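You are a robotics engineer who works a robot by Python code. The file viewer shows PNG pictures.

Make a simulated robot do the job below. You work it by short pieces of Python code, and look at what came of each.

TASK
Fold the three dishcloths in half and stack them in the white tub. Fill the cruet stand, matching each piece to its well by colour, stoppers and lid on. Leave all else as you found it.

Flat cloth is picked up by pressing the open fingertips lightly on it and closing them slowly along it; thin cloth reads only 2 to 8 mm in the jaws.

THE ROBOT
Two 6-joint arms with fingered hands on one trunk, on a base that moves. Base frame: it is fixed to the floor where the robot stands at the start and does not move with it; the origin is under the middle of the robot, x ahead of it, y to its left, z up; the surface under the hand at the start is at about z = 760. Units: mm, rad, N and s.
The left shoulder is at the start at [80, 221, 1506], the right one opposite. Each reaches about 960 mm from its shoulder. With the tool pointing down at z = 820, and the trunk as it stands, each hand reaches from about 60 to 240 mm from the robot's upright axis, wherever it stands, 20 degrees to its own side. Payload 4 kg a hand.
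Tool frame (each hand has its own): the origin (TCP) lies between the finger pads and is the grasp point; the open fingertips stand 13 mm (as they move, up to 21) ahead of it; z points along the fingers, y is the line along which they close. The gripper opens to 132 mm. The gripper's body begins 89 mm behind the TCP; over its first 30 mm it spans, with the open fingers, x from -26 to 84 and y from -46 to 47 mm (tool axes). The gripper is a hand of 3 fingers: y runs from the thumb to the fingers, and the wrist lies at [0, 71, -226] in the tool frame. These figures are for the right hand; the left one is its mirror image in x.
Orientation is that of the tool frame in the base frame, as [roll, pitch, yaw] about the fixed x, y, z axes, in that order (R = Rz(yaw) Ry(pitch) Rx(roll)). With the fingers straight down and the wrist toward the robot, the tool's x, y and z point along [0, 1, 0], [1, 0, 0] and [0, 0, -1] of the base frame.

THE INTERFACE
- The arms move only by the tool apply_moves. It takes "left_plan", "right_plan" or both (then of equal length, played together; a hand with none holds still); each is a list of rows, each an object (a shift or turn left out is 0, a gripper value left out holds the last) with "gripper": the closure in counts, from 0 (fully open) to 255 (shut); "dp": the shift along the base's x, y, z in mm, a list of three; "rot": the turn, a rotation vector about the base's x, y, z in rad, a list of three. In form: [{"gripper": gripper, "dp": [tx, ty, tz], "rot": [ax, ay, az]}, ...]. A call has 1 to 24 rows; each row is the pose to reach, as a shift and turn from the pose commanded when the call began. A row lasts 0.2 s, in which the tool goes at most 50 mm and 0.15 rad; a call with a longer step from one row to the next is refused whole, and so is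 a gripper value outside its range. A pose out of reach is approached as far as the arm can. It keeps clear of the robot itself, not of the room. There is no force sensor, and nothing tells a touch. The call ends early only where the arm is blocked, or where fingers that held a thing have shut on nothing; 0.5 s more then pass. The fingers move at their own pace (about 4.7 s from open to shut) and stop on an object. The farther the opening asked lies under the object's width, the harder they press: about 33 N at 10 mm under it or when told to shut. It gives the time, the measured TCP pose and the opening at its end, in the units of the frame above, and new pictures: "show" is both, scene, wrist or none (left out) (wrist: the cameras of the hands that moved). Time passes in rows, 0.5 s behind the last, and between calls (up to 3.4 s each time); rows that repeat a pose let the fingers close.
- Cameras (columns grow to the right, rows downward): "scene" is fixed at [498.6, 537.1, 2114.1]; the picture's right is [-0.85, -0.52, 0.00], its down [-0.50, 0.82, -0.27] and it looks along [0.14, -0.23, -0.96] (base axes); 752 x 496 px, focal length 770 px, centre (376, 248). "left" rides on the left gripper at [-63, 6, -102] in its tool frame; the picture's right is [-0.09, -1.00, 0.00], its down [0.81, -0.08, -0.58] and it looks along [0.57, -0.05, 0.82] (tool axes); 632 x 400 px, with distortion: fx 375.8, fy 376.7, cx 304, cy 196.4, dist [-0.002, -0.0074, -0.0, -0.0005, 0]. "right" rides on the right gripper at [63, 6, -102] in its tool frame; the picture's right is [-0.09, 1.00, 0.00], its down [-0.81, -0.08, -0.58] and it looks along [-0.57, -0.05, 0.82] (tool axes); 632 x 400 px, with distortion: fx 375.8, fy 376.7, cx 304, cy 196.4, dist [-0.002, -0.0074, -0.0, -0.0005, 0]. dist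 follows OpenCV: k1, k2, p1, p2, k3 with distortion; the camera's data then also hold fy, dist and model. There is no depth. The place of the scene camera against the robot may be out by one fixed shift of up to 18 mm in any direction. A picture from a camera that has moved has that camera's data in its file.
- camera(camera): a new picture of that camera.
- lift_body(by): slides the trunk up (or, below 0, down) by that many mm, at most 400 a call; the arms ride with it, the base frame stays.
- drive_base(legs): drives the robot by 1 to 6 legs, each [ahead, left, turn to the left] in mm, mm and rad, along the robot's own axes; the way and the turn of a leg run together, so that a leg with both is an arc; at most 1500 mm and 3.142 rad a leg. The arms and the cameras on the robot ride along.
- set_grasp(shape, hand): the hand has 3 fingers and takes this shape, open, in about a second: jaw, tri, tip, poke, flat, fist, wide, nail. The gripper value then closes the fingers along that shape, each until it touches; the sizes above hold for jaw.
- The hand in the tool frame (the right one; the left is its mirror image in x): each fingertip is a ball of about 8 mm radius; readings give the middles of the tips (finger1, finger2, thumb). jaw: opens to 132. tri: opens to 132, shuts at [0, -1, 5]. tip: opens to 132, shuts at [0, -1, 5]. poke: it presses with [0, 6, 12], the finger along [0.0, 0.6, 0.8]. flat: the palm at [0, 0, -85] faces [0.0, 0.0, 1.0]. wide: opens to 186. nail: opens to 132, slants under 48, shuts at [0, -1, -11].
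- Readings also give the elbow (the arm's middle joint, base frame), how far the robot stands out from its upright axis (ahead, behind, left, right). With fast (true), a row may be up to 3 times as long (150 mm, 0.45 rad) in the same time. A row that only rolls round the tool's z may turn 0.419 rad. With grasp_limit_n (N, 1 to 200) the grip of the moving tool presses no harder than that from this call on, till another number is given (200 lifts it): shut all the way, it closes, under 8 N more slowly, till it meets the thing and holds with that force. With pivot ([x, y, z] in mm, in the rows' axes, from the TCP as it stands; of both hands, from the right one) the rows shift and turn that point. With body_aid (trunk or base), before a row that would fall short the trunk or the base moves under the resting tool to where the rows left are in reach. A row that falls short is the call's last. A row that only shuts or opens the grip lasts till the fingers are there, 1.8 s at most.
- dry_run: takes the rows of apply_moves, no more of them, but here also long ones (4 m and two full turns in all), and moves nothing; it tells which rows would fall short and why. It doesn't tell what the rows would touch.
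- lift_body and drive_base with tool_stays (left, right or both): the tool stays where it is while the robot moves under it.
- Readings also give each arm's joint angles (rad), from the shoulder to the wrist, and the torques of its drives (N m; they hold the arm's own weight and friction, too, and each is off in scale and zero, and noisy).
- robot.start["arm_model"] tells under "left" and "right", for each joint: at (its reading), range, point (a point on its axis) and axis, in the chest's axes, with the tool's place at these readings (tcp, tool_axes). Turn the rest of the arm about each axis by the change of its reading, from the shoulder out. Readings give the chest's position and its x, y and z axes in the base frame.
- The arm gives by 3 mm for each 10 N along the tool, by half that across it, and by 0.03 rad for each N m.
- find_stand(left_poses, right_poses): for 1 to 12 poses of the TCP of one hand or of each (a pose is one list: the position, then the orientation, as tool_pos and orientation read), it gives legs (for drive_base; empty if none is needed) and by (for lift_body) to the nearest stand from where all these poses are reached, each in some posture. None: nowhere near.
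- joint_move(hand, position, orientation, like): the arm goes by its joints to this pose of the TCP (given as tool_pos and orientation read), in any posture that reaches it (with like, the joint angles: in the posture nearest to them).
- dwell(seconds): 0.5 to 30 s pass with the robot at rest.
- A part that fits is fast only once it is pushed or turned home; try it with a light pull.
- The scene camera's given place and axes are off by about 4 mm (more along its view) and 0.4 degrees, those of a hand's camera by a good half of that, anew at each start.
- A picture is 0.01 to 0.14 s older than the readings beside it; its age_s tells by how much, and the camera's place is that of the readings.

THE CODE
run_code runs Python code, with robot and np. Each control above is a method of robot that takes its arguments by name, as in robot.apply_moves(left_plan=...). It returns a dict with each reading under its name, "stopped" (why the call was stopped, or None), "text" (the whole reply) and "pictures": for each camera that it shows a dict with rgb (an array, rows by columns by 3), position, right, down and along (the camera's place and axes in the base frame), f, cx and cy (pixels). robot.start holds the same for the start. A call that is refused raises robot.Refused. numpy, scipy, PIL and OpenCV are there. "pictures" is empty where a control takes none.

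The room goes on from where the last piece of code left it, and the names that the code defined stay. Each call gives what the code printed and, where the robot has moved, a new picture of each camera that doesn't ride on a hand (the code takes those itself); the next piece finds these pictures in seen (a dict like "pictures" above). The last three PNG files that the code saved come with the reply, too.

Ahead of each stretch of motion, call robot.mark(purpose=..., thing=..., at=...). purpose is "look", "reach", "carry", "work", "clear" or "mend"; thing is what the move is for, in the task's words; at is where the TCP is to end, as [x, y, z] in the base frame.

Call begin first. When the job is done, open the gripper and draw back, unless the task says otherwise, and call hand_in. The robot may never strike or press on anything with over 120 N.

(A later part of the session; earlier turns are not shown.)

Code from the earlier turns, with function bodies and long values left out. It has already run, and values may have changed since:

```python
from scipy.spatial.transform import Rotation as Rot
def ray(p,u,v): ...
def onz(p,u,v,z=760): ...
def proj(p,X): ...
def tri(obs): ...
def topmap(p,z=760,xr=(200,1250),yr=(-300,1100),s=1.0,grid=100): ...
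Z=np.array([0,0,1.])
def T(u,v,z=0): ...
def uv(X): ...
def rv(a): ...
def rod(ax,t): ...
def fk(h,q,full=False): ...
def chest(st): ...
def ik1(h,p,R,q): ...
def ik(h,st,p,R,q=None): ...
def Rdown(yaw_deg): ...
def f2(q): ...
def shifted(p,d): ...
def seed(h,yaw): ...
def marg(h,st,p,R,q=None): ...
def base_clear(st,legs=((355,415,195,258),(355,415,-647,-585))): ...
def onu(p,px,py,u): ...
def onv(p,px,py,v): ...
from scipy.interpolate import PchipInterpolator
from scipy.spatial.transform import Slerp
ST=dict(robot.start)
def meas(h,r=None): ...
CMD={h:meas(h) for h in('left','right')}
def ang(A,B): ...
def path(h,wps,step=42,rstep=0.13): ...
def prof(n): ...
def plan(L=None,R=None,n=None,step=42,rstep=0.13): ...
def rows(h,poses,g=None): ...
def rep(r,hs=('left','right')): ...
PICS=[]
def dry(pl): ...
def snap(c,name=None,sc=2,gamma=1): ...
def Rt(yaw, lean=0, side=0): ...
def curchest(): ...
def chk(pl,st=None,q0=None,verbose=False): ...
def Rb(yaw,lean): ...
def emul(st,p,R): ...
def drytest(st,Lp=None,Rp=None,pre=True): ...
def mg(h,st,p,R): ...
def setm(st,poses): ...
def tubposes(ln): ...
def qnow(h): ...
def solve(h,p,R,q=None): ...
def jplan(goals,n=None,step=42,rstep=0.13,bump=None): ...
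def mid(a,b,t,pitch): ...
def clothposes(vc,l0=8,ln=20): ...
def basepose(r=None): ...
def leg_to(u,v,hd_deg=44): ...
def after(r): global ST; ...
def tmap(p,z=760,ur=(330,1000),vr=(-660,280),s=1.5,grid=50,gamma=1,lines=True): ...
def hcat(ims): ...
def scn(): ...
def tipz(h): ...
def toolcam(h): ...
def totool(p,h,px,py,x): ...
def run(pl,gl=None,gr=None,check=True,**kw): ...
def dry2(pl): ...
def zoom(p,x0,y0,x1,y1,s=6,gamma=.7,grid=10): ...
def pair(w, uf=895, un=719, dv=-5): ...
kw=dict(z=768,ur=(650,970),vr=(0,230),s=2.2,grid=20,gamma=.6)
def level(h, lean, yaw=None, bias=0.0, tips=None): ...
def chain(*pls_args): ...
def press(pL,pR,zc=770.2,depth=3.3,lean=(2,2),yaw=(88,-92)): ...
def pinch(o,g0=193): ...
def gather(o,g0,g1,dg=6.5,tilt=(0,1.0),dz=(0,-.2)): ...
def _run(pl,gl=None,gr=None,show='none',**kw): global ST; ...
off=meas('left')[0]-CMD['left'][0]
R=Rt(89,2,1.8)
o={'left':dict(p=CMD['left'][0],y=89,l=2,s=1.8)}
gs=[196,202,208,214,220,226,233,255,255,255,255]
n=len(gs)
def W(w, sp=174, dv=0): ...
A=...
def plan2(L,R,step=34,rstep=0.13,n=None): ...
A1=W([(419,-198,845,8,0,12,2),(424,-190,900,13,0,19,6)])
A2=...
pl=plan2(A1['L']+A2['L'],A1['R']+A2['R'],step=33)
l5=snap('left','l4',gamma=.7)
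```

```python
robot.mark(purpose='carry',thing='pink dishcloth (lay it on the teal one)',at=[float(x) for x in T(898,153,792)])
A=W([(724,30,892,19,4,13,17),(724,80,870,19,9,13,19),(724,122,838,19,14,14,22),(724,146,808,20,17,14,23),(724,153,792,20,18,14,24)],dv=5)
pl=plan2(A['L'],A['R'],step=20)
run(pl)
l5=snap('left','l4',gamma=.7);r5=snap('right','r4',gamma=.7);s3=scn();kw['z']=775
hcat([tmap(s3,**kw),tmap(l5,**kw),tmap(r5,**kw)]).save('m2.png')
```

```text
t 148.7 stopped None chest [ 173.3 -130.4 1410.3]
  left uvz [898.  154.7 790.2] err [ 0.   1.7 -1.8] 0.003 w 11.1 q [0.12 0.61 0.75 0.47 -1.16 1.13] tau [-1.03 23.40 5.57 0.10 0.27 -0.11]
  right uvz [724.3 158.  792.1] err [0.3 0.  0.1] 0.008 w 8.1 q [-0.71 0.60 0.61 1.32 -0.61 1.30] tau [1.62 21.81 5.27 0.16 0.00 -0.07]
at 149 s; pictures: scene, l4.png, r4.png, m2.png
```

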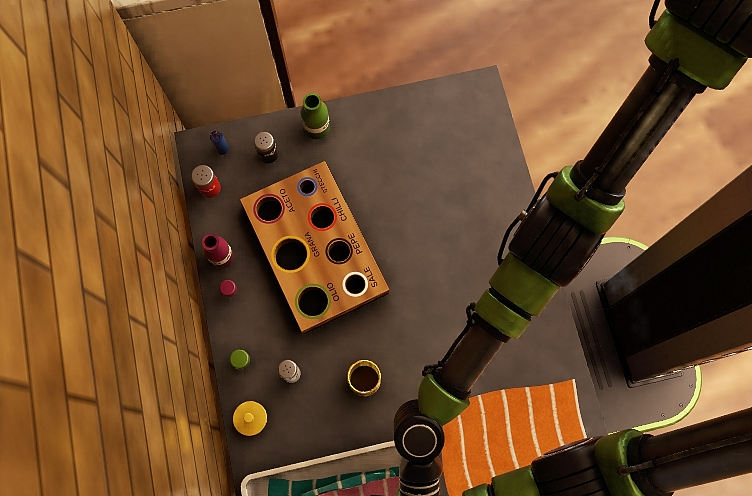

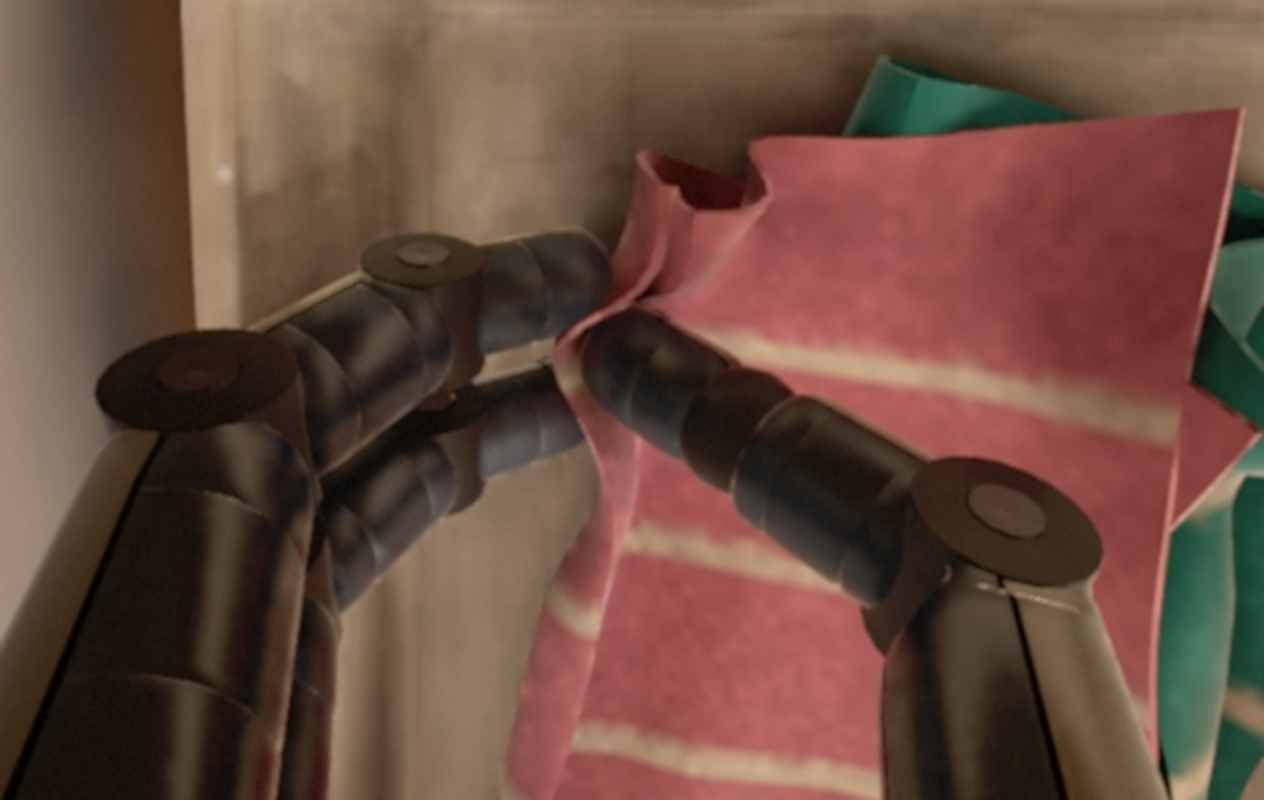

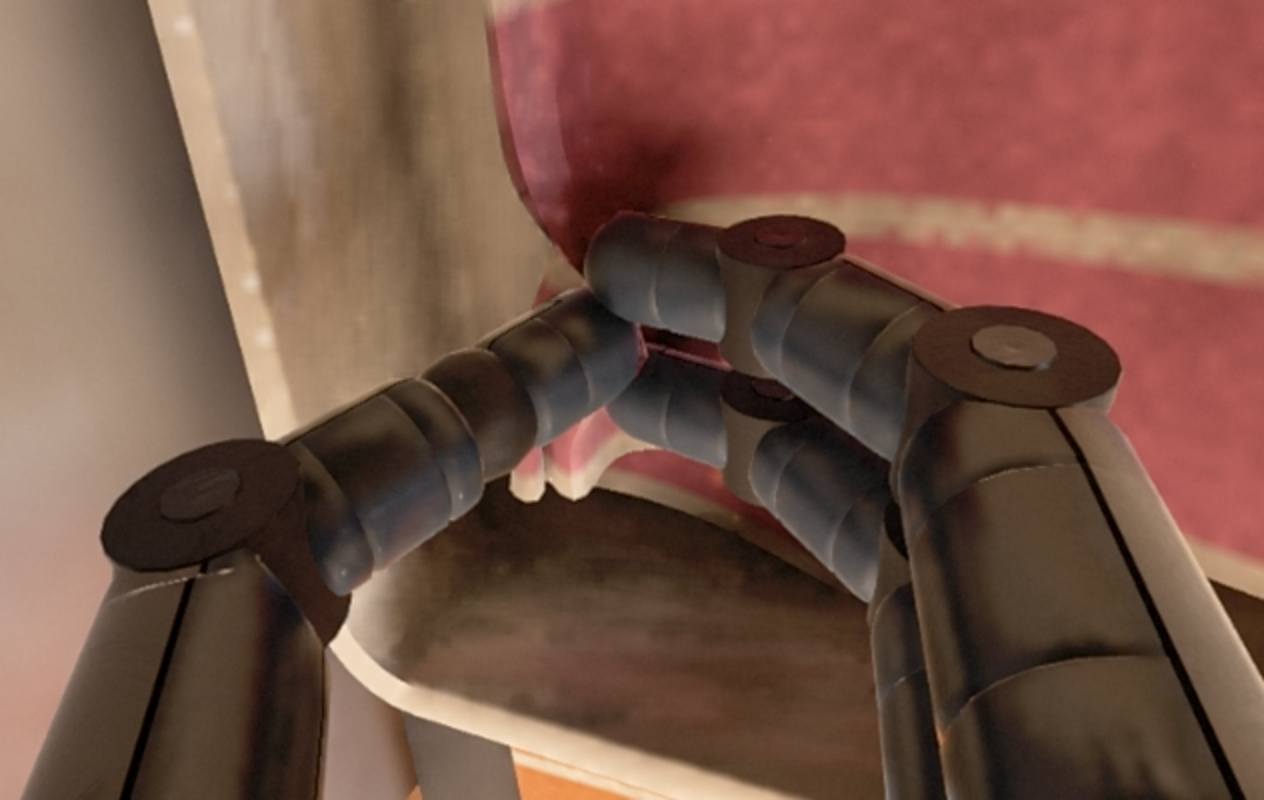

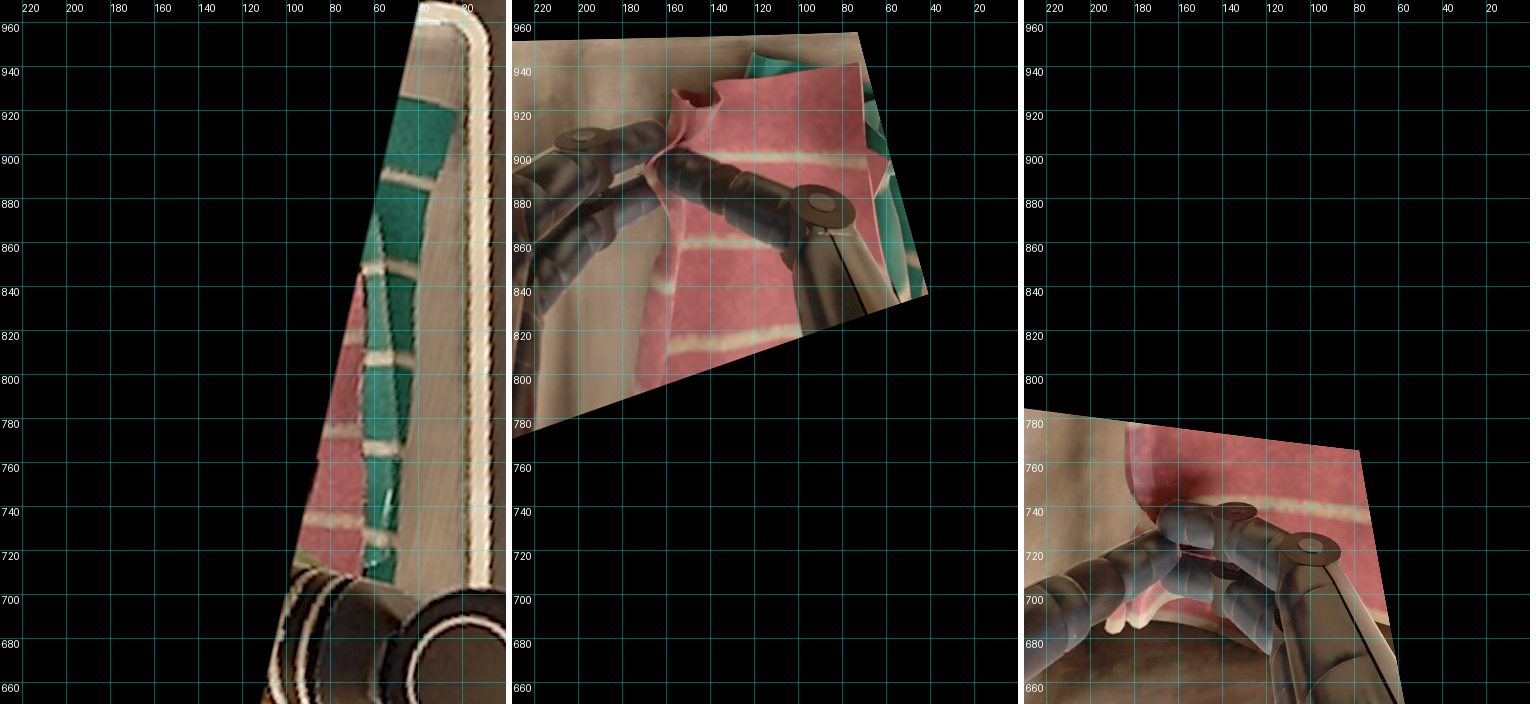

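```python
robot.mark(purpose='clear',thing='pink dishcloth',at=[float(x) for x in T(880,105,885)])
run({h:[CMD[h]] for h in CMD},gl=196,gr=196)
A=W([(722,153,815,20,17,14,23),(706,105,890,16,6,11,12)],dv=0)
run(plan2(A['L'],A['R'],step=28))
l5=snap('left','l4',gamma=.7);r5=snap('right','r4',gamma=.7);s3=scn()
hcat([tmap(s3,**kw),tmap(l5,**kw),tmap(r5,**kw)]).save('m2.png')
```

```text
t 149.8 stopped None chest [ 173.1 -130.4 1410.3]
  left uvz [897.9 154.7 790.1] err [-0.1  1.7 -1.9] 0.003 w 30.7 q [0.12 0.61 0.75 0.47 -1.16 1.13] tau [-0.79 23.94 5.34 0.08 0.25 -0.12]
  right uvz [724.3 158.  792.5] err [0.3 0.  0.5] 0.007 w 31.1 q [-0.71 0.60 0.61 1.32 -0.61 1.31] tau [1.70 21.51 4.28 0.05 0.09 -0.10]
t 152.3 stopped None chest [ 173.1 -130.6 1410.3]
  left uvz [880.  107.1 887.8] err [-0.   2.1 -2.2] 0.005 w 30.7 q [0.12 0.54 1.16 0.62 -1.52 1.36] tau [-0.93 22.72 5.73 0.26 0.21 -0.10]
  right uvz [706.7 105.2 889.9] err [ 0.7  0.2 -0.1] 0.005 w 31.1 q [-0.70 0.43 1.28 0.64 -1.01 2.07] tau [1.26 20.26 5.79 0.18 0.57 -0.17]
at 152 s; pictures: scene, l4.png, r4.png, m2.png
```

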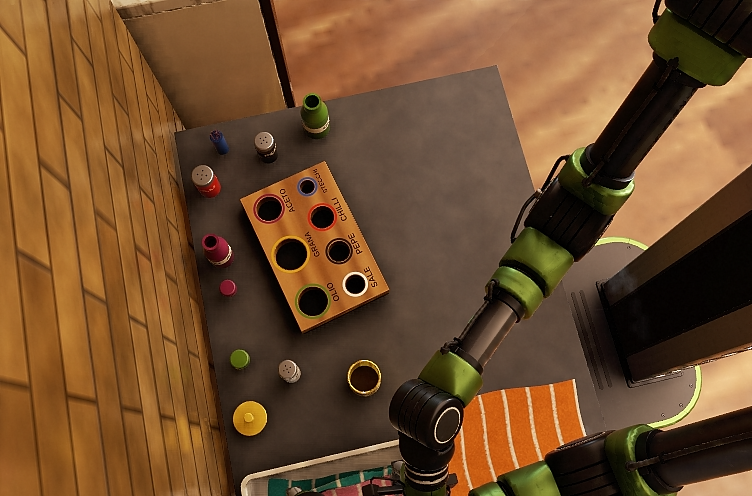

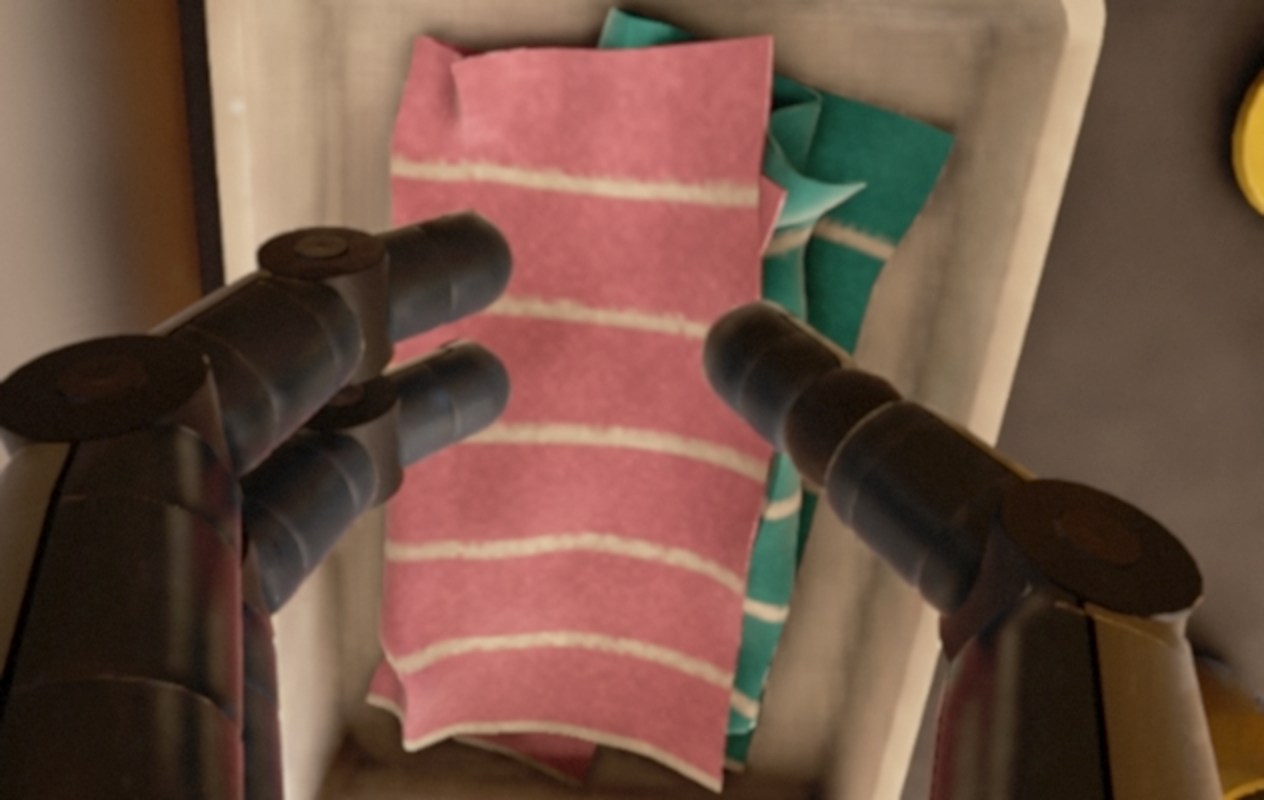

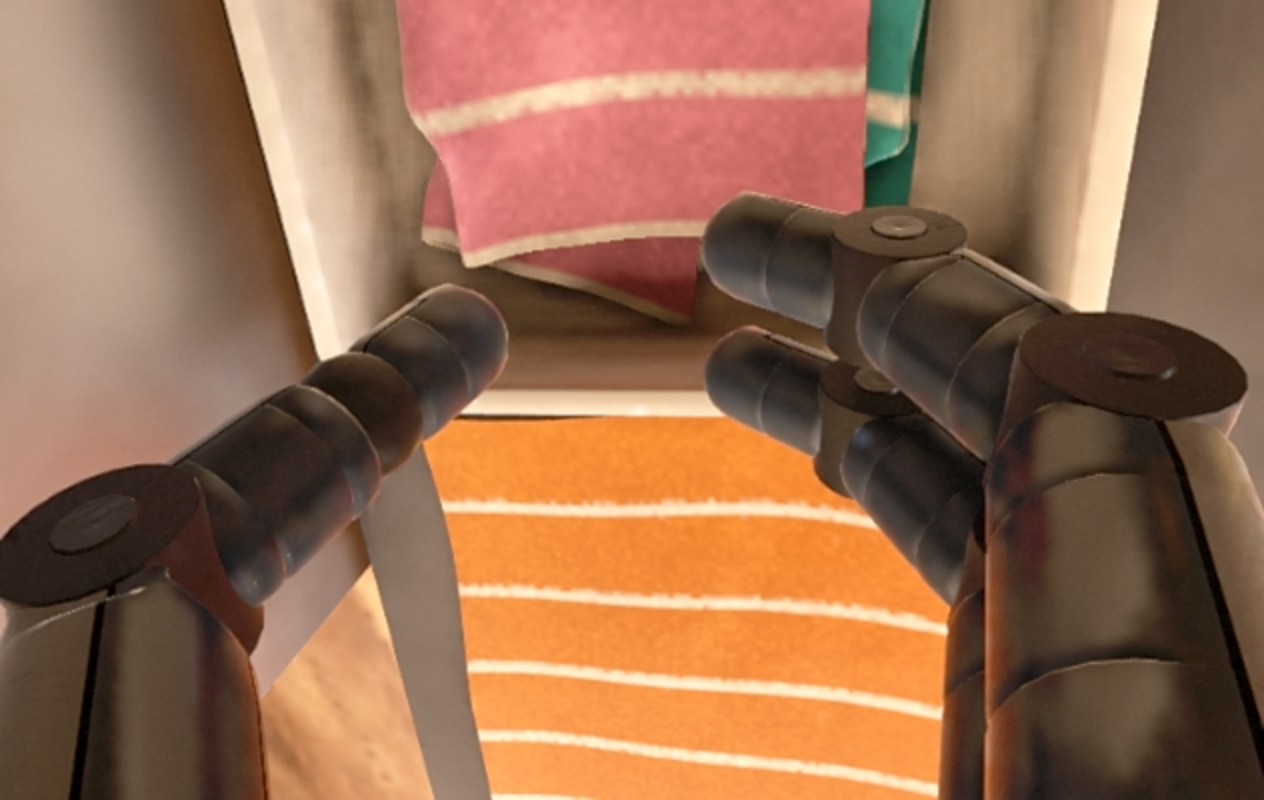

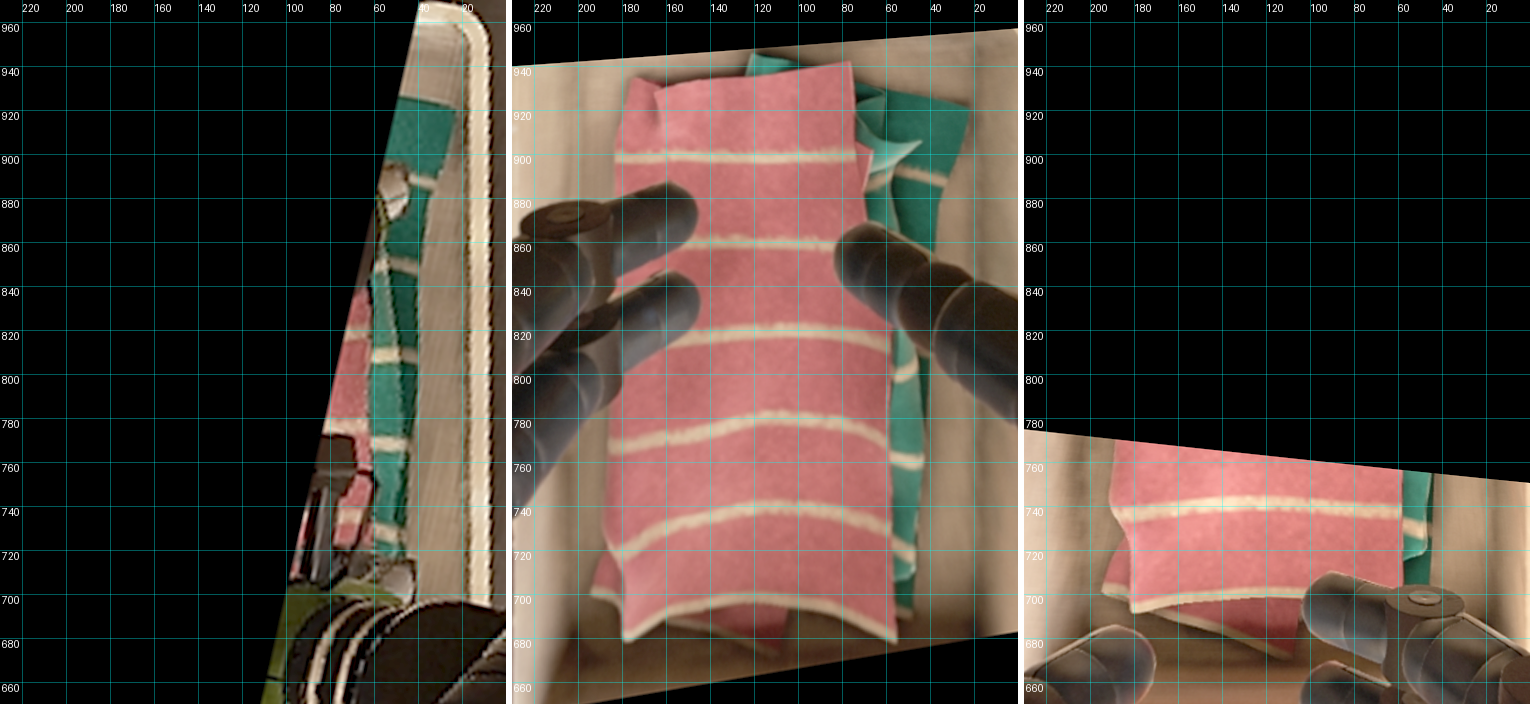

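```python
for n,a,b in(('bottom corner',(292,392),(345,162)),('fold ridge',(204,375),(235,133)),('fold2',(184,350),(212,120)),('stripe5 end',(364,342),(433,40)),('teal stripe',(379,354),(456,55))):
    X,e=tri([(l5,*a),(r5,*b)]);print(n,uv(X),e)
print('top corner',[uv(onz(l5,360,396,z)) for z in(775,785,795)])
print('rim near inner',uv(onz(r5,300,196,812)),'floor line',uv(onz(r5,300,165,765)))
hcat([zoom(r5,200,60,470,215,5,.6)]).save('z1.png');hcat([zoom(l5,170,300,400,400,6,.6)]).save('z2.png')
```

```text
bottom corner [669.5 108.3 771.8] [0.5, 0.5]
fold ridge [695.8 172.  791.8] [0.3, 0.3]
fold2 [701.  193.4 775.9] [0.1, 0.1]
stripe5 end [737.9  60.2 787.1] [1.0, 1.0]
teal stripe [730.1  48.9 788. ] [0.9, 0.9]
top corner [array([677.6,  55. , 775. ]), array([687.9,  57.1, 785. ]), array([698.2,  59.1, 795. ])]
rim near inner [663.5 129.5 812. ] floor line [665.3 140.6 765. ]
at 152 s; pictures: z1.png, z2.png
```

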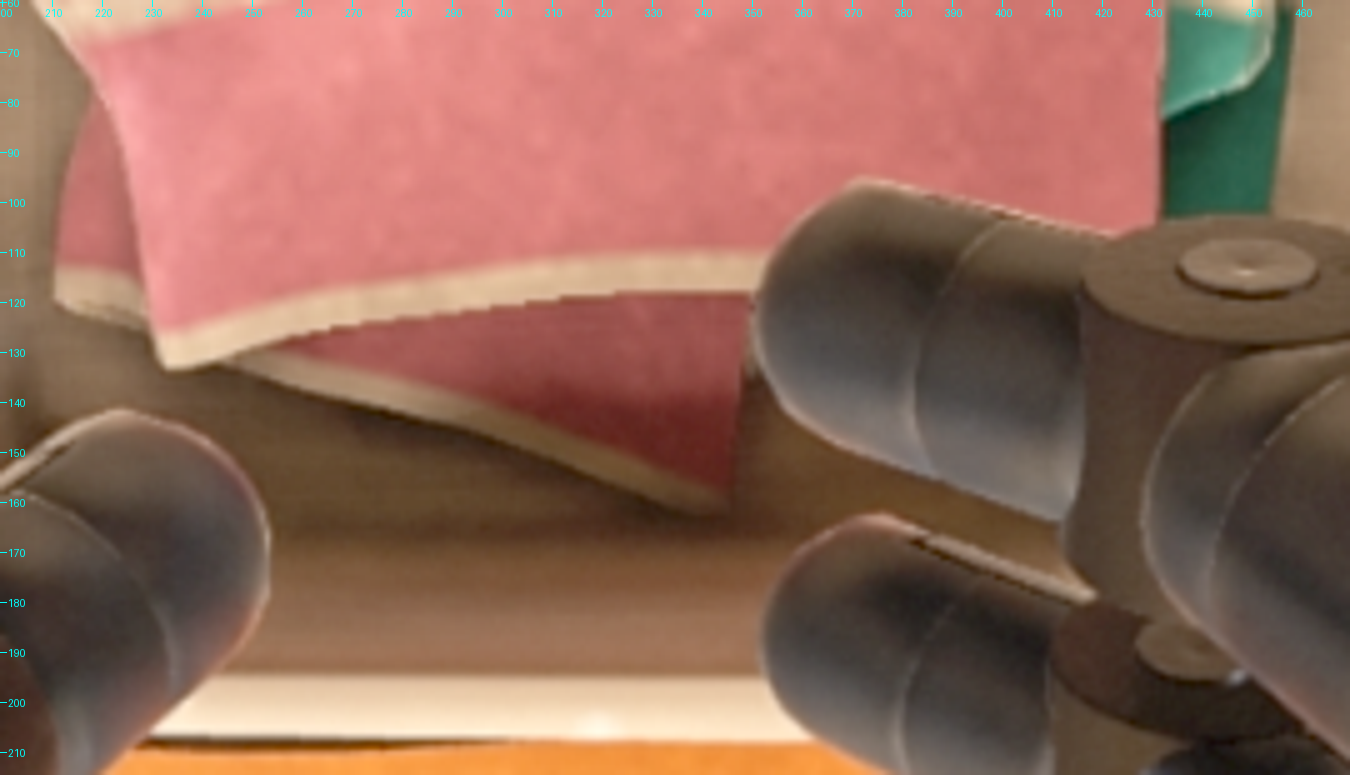

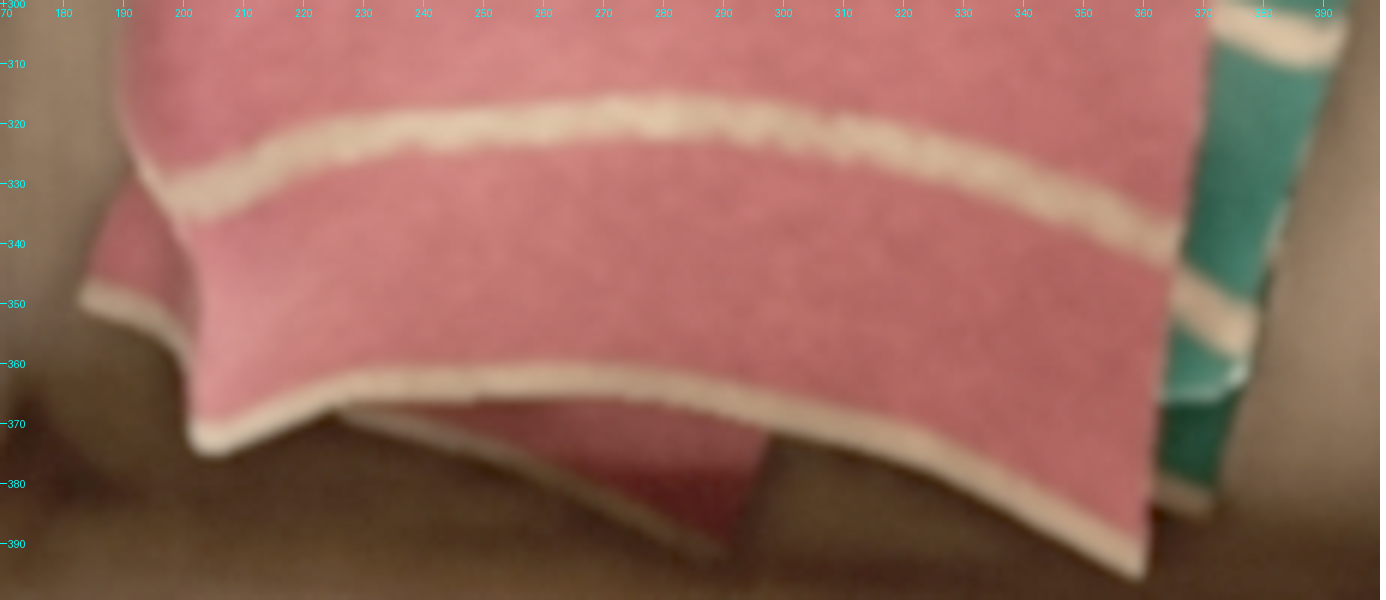

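```python
Rf=Rt(82,-5,27);tt=np.array(ST['left_fingertips']);o_th=Rf@tt[2];print('tips rel thumb',uv((tt-tt[2])@Rf.T))
offL=meas('left')[0]-CMD['left'][0];print(uv(offL))
def th(u,v,z): return (T(u,v,z)-o_th-offL,Rf)
Lw=[(T(790,118,880),Rt(87,6,16)),th(690,121,835),th(686,120,790),th(686,120,773.2)]
Rw=[(T(615,10,885),Rt(-90,12,14)),(T(520,-70,880),Rt(-90,12,14)),(T(505,-78,878),Rt(-90,12,14)),(T(500,-80,877),Rt(-90,12,14))]
pl=plan2(Lw,Rw,step=30);chk(pl)
robot.mark(purpose='mend',thing='pink dishcloth (even up its lower corner)',at=[float(x) for x in Lw[-1][0]])
run(pl);print(tipz('left'))
l5=snap('left','l4',gamma=.7)
```

```text
tips rel thumb [[18.  42.7 17.1]
 [-5.4 43.9 21.6]
 [ 0.   0.   0. ]]
[-0.   2.1 -2.2]
left 12 bad [] qmin [0.02 0.24 1.17 0.23 -1.91 1.39] qmax [0.11 0.53 1.53 0.60 -1.55 1.54] end [0.02 0.25 1.33 0.23 -1.74 1.50] maxstep 0.07
    elbow end [ 376.5   90.7 1056. ] zmin 1056 vmax 112 wrist end [ 718.7   98.1 1020.1] umax 812 vmax 149
right 12 bad [] qmin [-0.69 -0.34 1.33 0.65 -1.11 2.04] qmax [-0.62 0.39 2.11 0.68 -1.03 2.08] end [-0.64 -0.34 2.11 0.68 -1.07 2.04] maxstep 0.13
    elbow end [ 177.8 -406.1 1043.8] zmin 1034 vmax -241 wrist end [ 453.2 -202.  1074.1] umax 652 vmax -23
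t 155.8 stopped None chest [ 170.7 -132.  1410.3]
  left uvz [689.3 138.  788.6] err [ 0.1  0.6 -0.2] 0.007 w 29.2 q [0.02 0.24 1.34 0.23 -1.74 1.50] tau [-0.59 14.73 4.94 0.01 0.04 -0.11]
  right uvz [500.  -80.2 876.8] err [-0.  -0.2 -0.2] 0.003 w 31.1 q [-0.64 -0.34 2.11 0.68 -1.07 2.04] tau [0.86 2.91 5.79 0.12 0.56 -0.11]
[[704.1 161.3 792.1]
 [680.7 162.5 796.5]
 [685.4 119.  775.4]]
at 156 s; pictures: scene, l4.png
```

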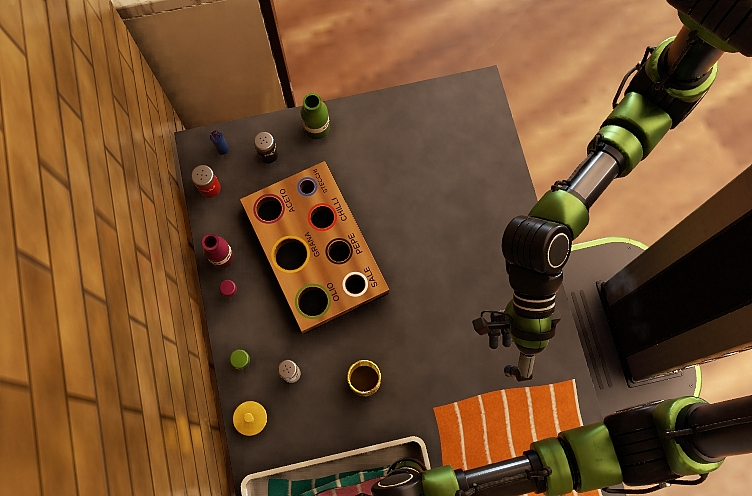

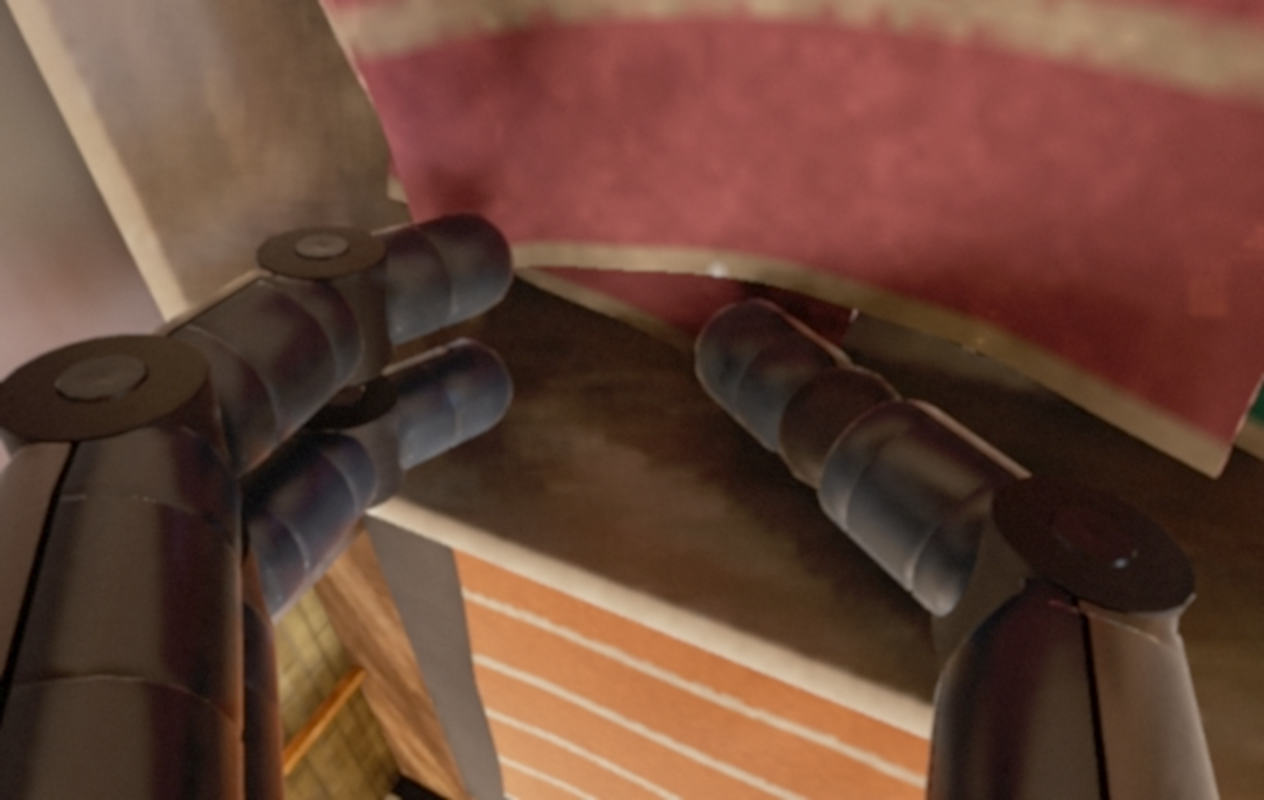

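```python
import inspect
p=snap('left','l',gamma=.7);s=scn()
tmap(s,**{**kw,'s':3}).save('m.png');print(tipz('left'))
```

```text
[[704.1 161.3 792.1]
 [680.7 162.5 796.5]
 [685.4 119.  775.4]]
at 156 s; pictures: l.png, m.png
```

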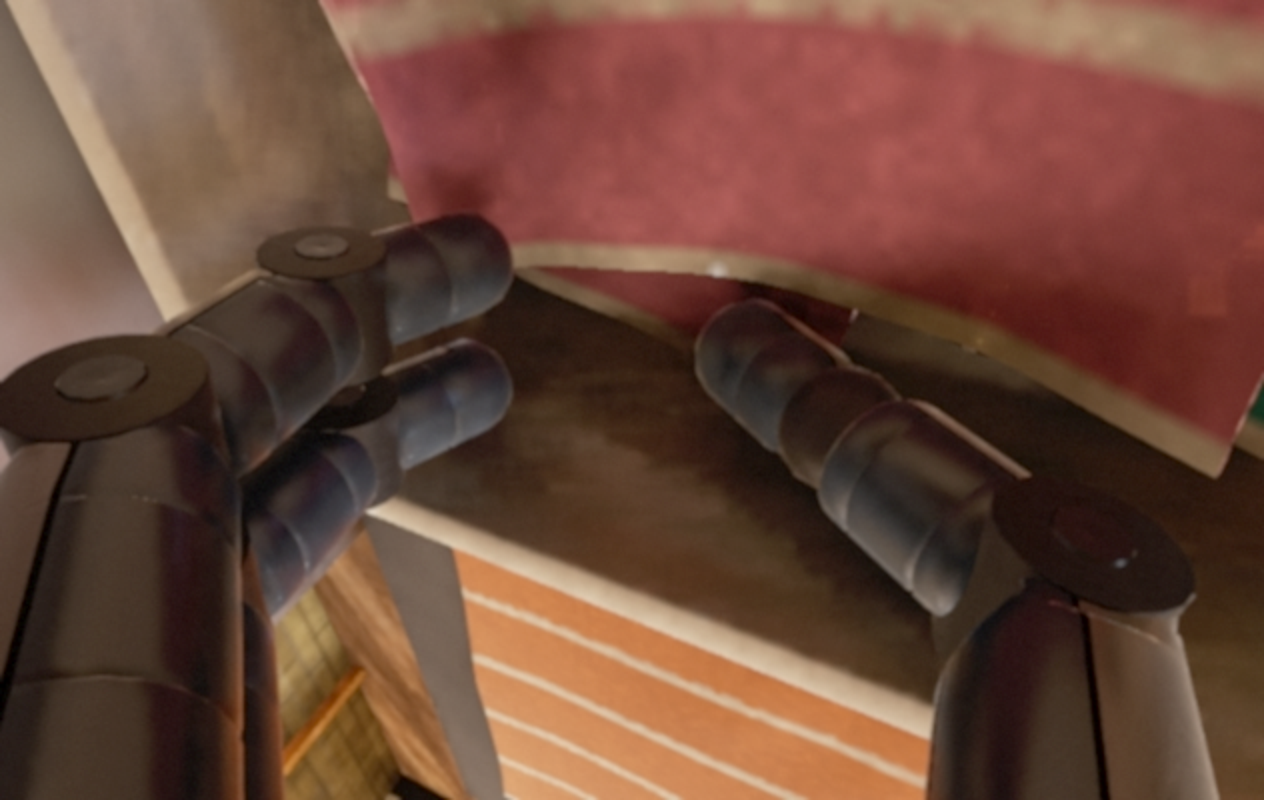

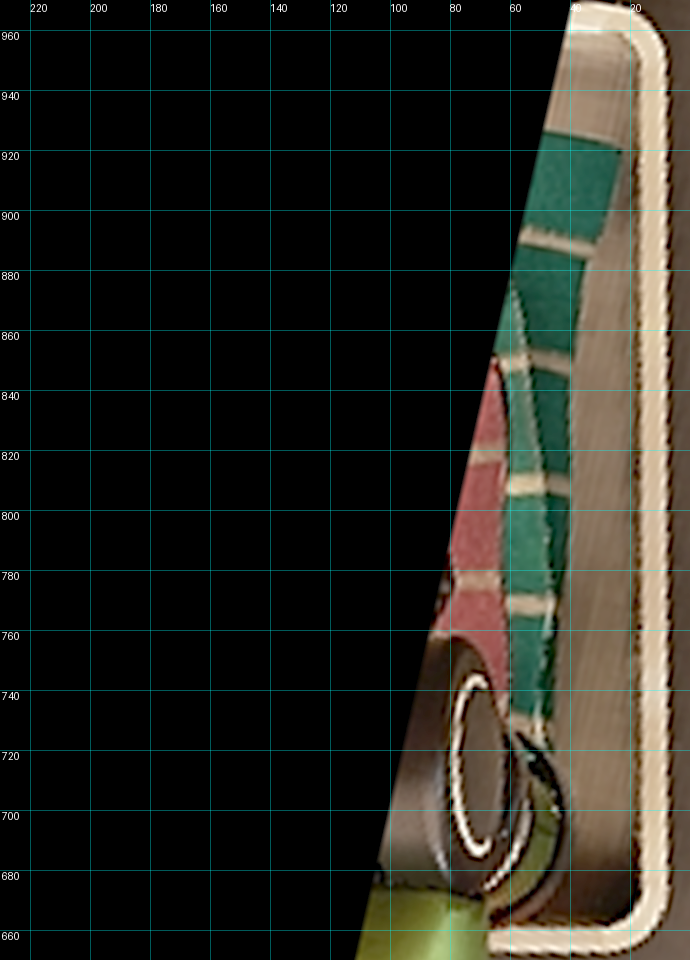

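```python
robot.mark(purpose='work',thing='pink dishcloth: draw the lower corner under the upper one',at=list(th(688,84,772)[0]))
ps=[th(686,119.5,771.6),th(686.3,114,771.5),th(686.6,107,771.5),th(687,100,771.5)]
r=run({'left':ps});print(tipz('left'))
p=snap('left','l',gamma=.7)
```

```text
t 157.1 stopped None chest [ 170.5 -132.1 1410.3]
  left uvz [690.7 118.8 788.1] err [0.5 1.5 1. ] 0.006 w 29.2 q [-0.02 0.24 1.34 0.24 -1.73 1.54] tau [-1.71 13.36 4.03 0.41 0.09 -0.08]
[[705.5 142.1 791.7]
 [682.1 143.3 796.1]
 [686.8  99.9 774.9]]
at 157 s; pictures: scene, l.png
```

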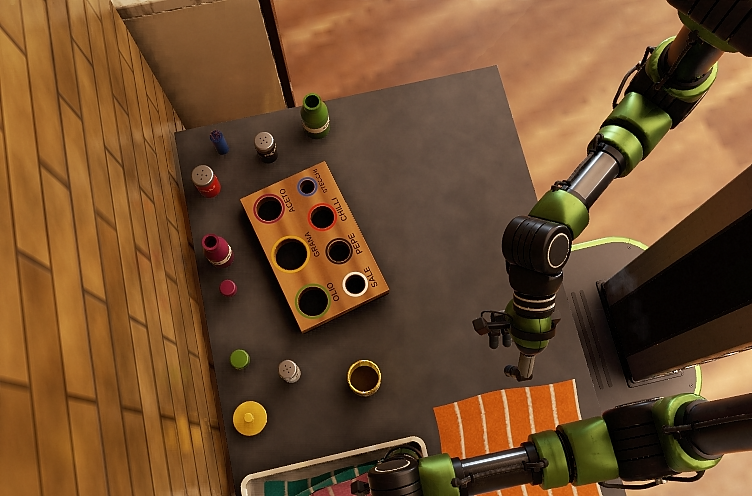

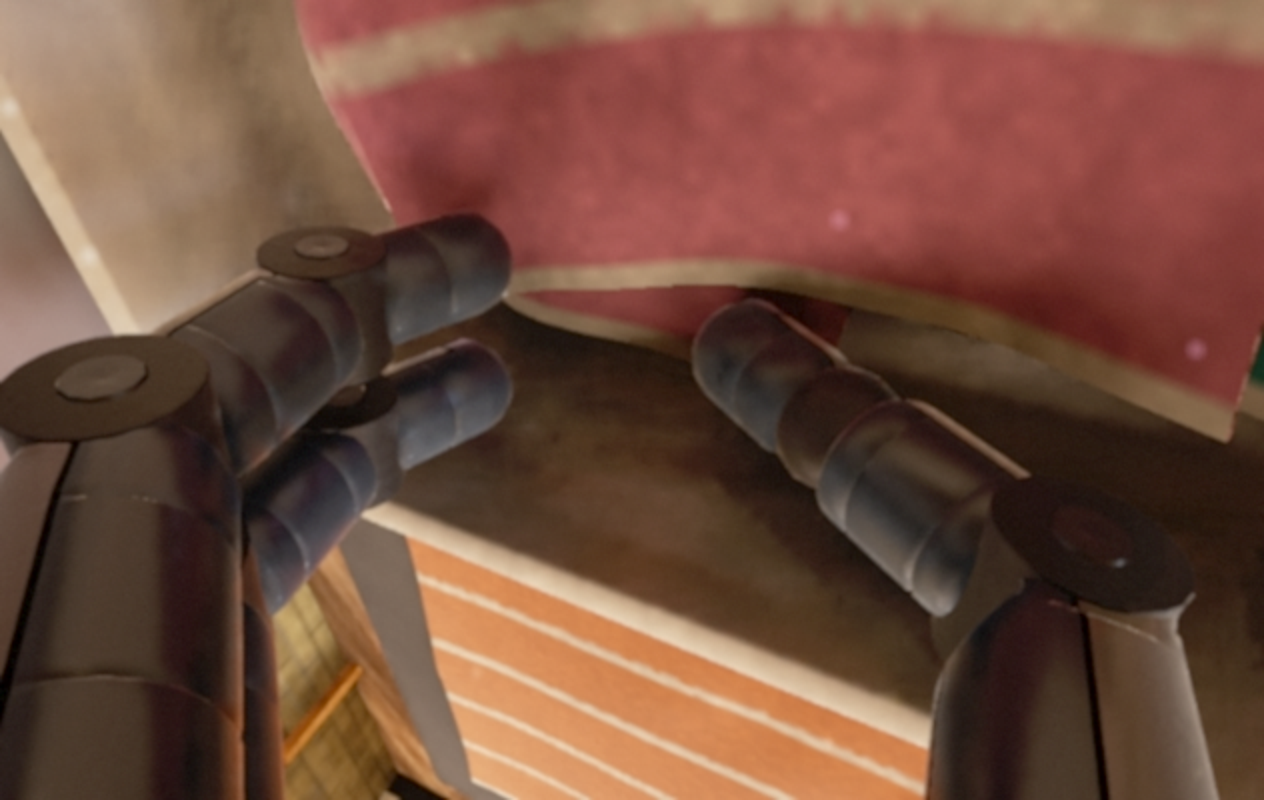

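```python
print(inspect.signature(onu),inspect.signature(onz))
for q in [(505,290),(520,272),(600,270),(750,262),(900,292),(1050,355),(1228,440)]:
    q=np.array(q)/2
    print(q,[np.round(onu(p,*q,u),0) if False else None for u in (686,)],)
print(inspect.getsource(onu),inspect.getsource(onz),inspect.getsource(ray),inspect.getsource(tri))
print(ST['left_fingertips'],ST['right_fingertips'],o_th,offL)
```

```text
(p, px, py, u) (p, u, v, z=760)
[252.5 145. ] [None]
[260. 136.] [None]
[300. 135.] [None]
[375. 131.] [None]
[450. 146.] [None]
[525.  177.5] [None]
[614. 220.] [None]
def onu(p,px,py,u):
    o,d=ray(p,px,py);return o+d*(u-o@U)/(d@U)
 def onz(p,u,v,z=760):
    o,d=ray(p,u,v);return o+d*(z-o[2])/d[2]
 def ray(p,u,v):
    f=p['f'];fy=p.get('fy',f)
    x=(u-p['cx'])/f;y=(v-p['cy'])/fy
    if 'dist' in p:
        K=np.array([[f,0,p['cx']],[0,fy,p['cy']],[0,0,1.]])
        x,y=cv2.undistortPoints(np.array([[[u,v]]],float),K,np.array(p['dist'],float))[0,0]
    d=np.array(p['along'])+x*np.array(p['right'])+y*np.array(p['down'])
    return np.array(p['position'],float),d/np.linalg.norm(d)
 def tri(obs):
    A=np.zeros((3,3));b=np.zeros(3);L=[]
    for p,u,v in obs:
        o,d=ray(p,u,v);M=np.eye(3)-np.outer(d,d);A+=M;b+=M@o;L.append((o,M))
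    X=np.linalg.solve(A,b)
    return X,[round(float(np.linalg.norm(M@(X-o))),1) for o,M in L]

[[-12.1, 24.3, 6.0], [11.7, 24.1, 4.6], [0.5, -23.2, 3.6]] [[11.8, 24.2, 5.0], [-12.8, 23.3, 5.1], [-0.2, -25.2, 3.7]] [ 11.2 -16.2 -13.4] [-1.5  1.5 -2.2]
at 157 s; pictures: none, as the robot has not moved
```

```python
for q in [(505,290),(520,272),(600,270),(750,262),(900,292),(1050,355),(1228,440),(600,335),(690,355)]:
    q=np.array(q)/2
    print(q,[np.round(uv(onu(p,*q,u)),0) for u in (686,692,698)])
print(uv(p['position']))
s=scn();tmap(s,**{**kw,'s':3}).save('m.png')
```

```text
[252.5 145. ] [array([686., 150., 773.]), array([692., 144., 781.]), array([698., 138., 789.])]
[260. 136.] [array([686., 150., 766.]), array([692., 144., 775.]), array([698., 138., 783.])]
[300. 135.] [array([686., 136., 759.]), array([692., 131., 768.]), array([698., 126., 777.])]
[375. 131.] [array([686., 110., 745.]), array([692., 107., 755.]), array([698., 104., 765.])]
[450. 146.] [array([686.,  81., 745.]), array([692.,  80., 755.]), array([698.,  80., 765.])]
[525.  177.5] [array([686.,  55., 755.]), array([692.,  57., 764.]), array([698.,  58., 774.])]
[614. 220.] [array([686.,  32., 767.]), array([692.,  35., 775.]), array([698.,  38., 783.])]
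[300.  167.5] [array([686., 126., 779.]), array([692., 122., 786.]), array([698., 118., 794.])]
[345.  177.5] [array([686., 109., 778.]), array([692., 106., 786.]), array([698., 104., 793.])]
[763.1  73.6 873.6]
at 157 s; pictures: m.png
```

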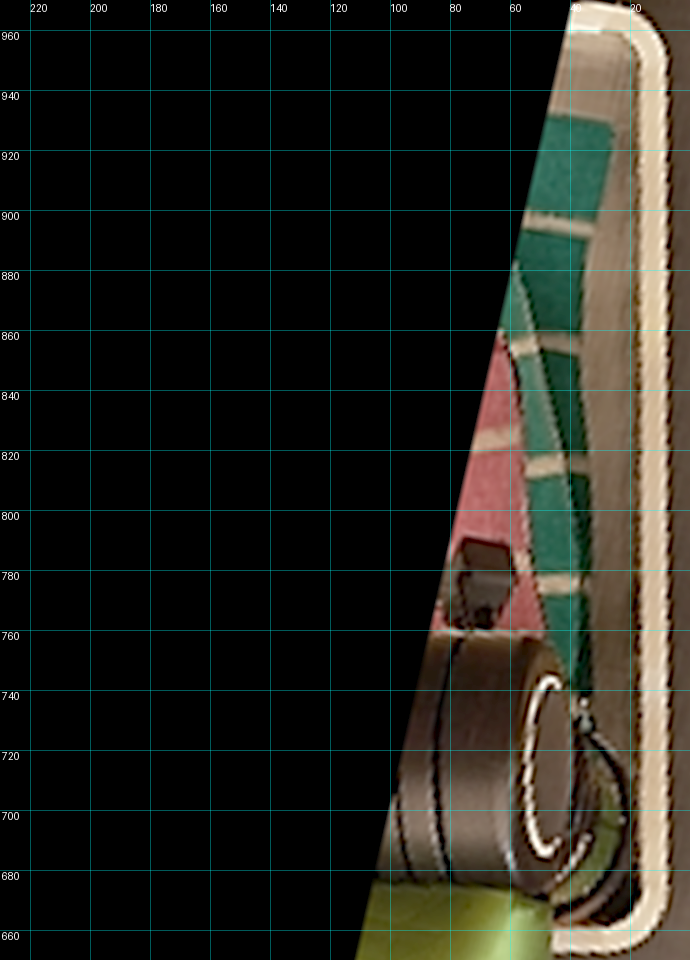

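```python
for q in [(325,75),(450,45),(600,15),(800,5),(1000,15),(1250,45)]:
    q=np.array(q)/2
    print(q,[np.round(uv(onu(p,*q,u)),0) for u in (732,738,744)])
# tips at different openings seen so far
print([ (k,ST[k]) for k in ST if 'open' in k or 'width' in k])
hcat([tmap(PICS[i],**{**kw,'z':782,'s':2.5}) for i in range(len(PICS)-14,len(PICS)) if PICS[i].get('cam')=='left'][:3]).save('m.png')
```

```text
[162.5  37.5] [array([732., 157., 796.]), array([738., 141., 811.]), array([744., 125., 826.])]
[225.   22.5] [array([732., 148., 779.]), array([738., 134., 797.]), array([744., 120., 815.])]
[300.    7.5] [array([732., 134., 757.]), array([738., 123., 779.]), array([744., 111., 802.])]
[400.    2.5] [array([732., 106., 742.]), array([738., 100., 768.]), array([744.,  93., 793.])]
[500.    7.5] [array([732.,  77., 740.]), array([738.,  76., 766.]), array([744.,  75., 791.])]
[625.   22.5] [array([732.,  46., 745.]), array([738.,  51., 770.]), array([744.,  57., 795.])]
[('left_gripper_width', 29.2), ('right_gripper_width', 31.1)]
at 157 s; pictures: m.png
```

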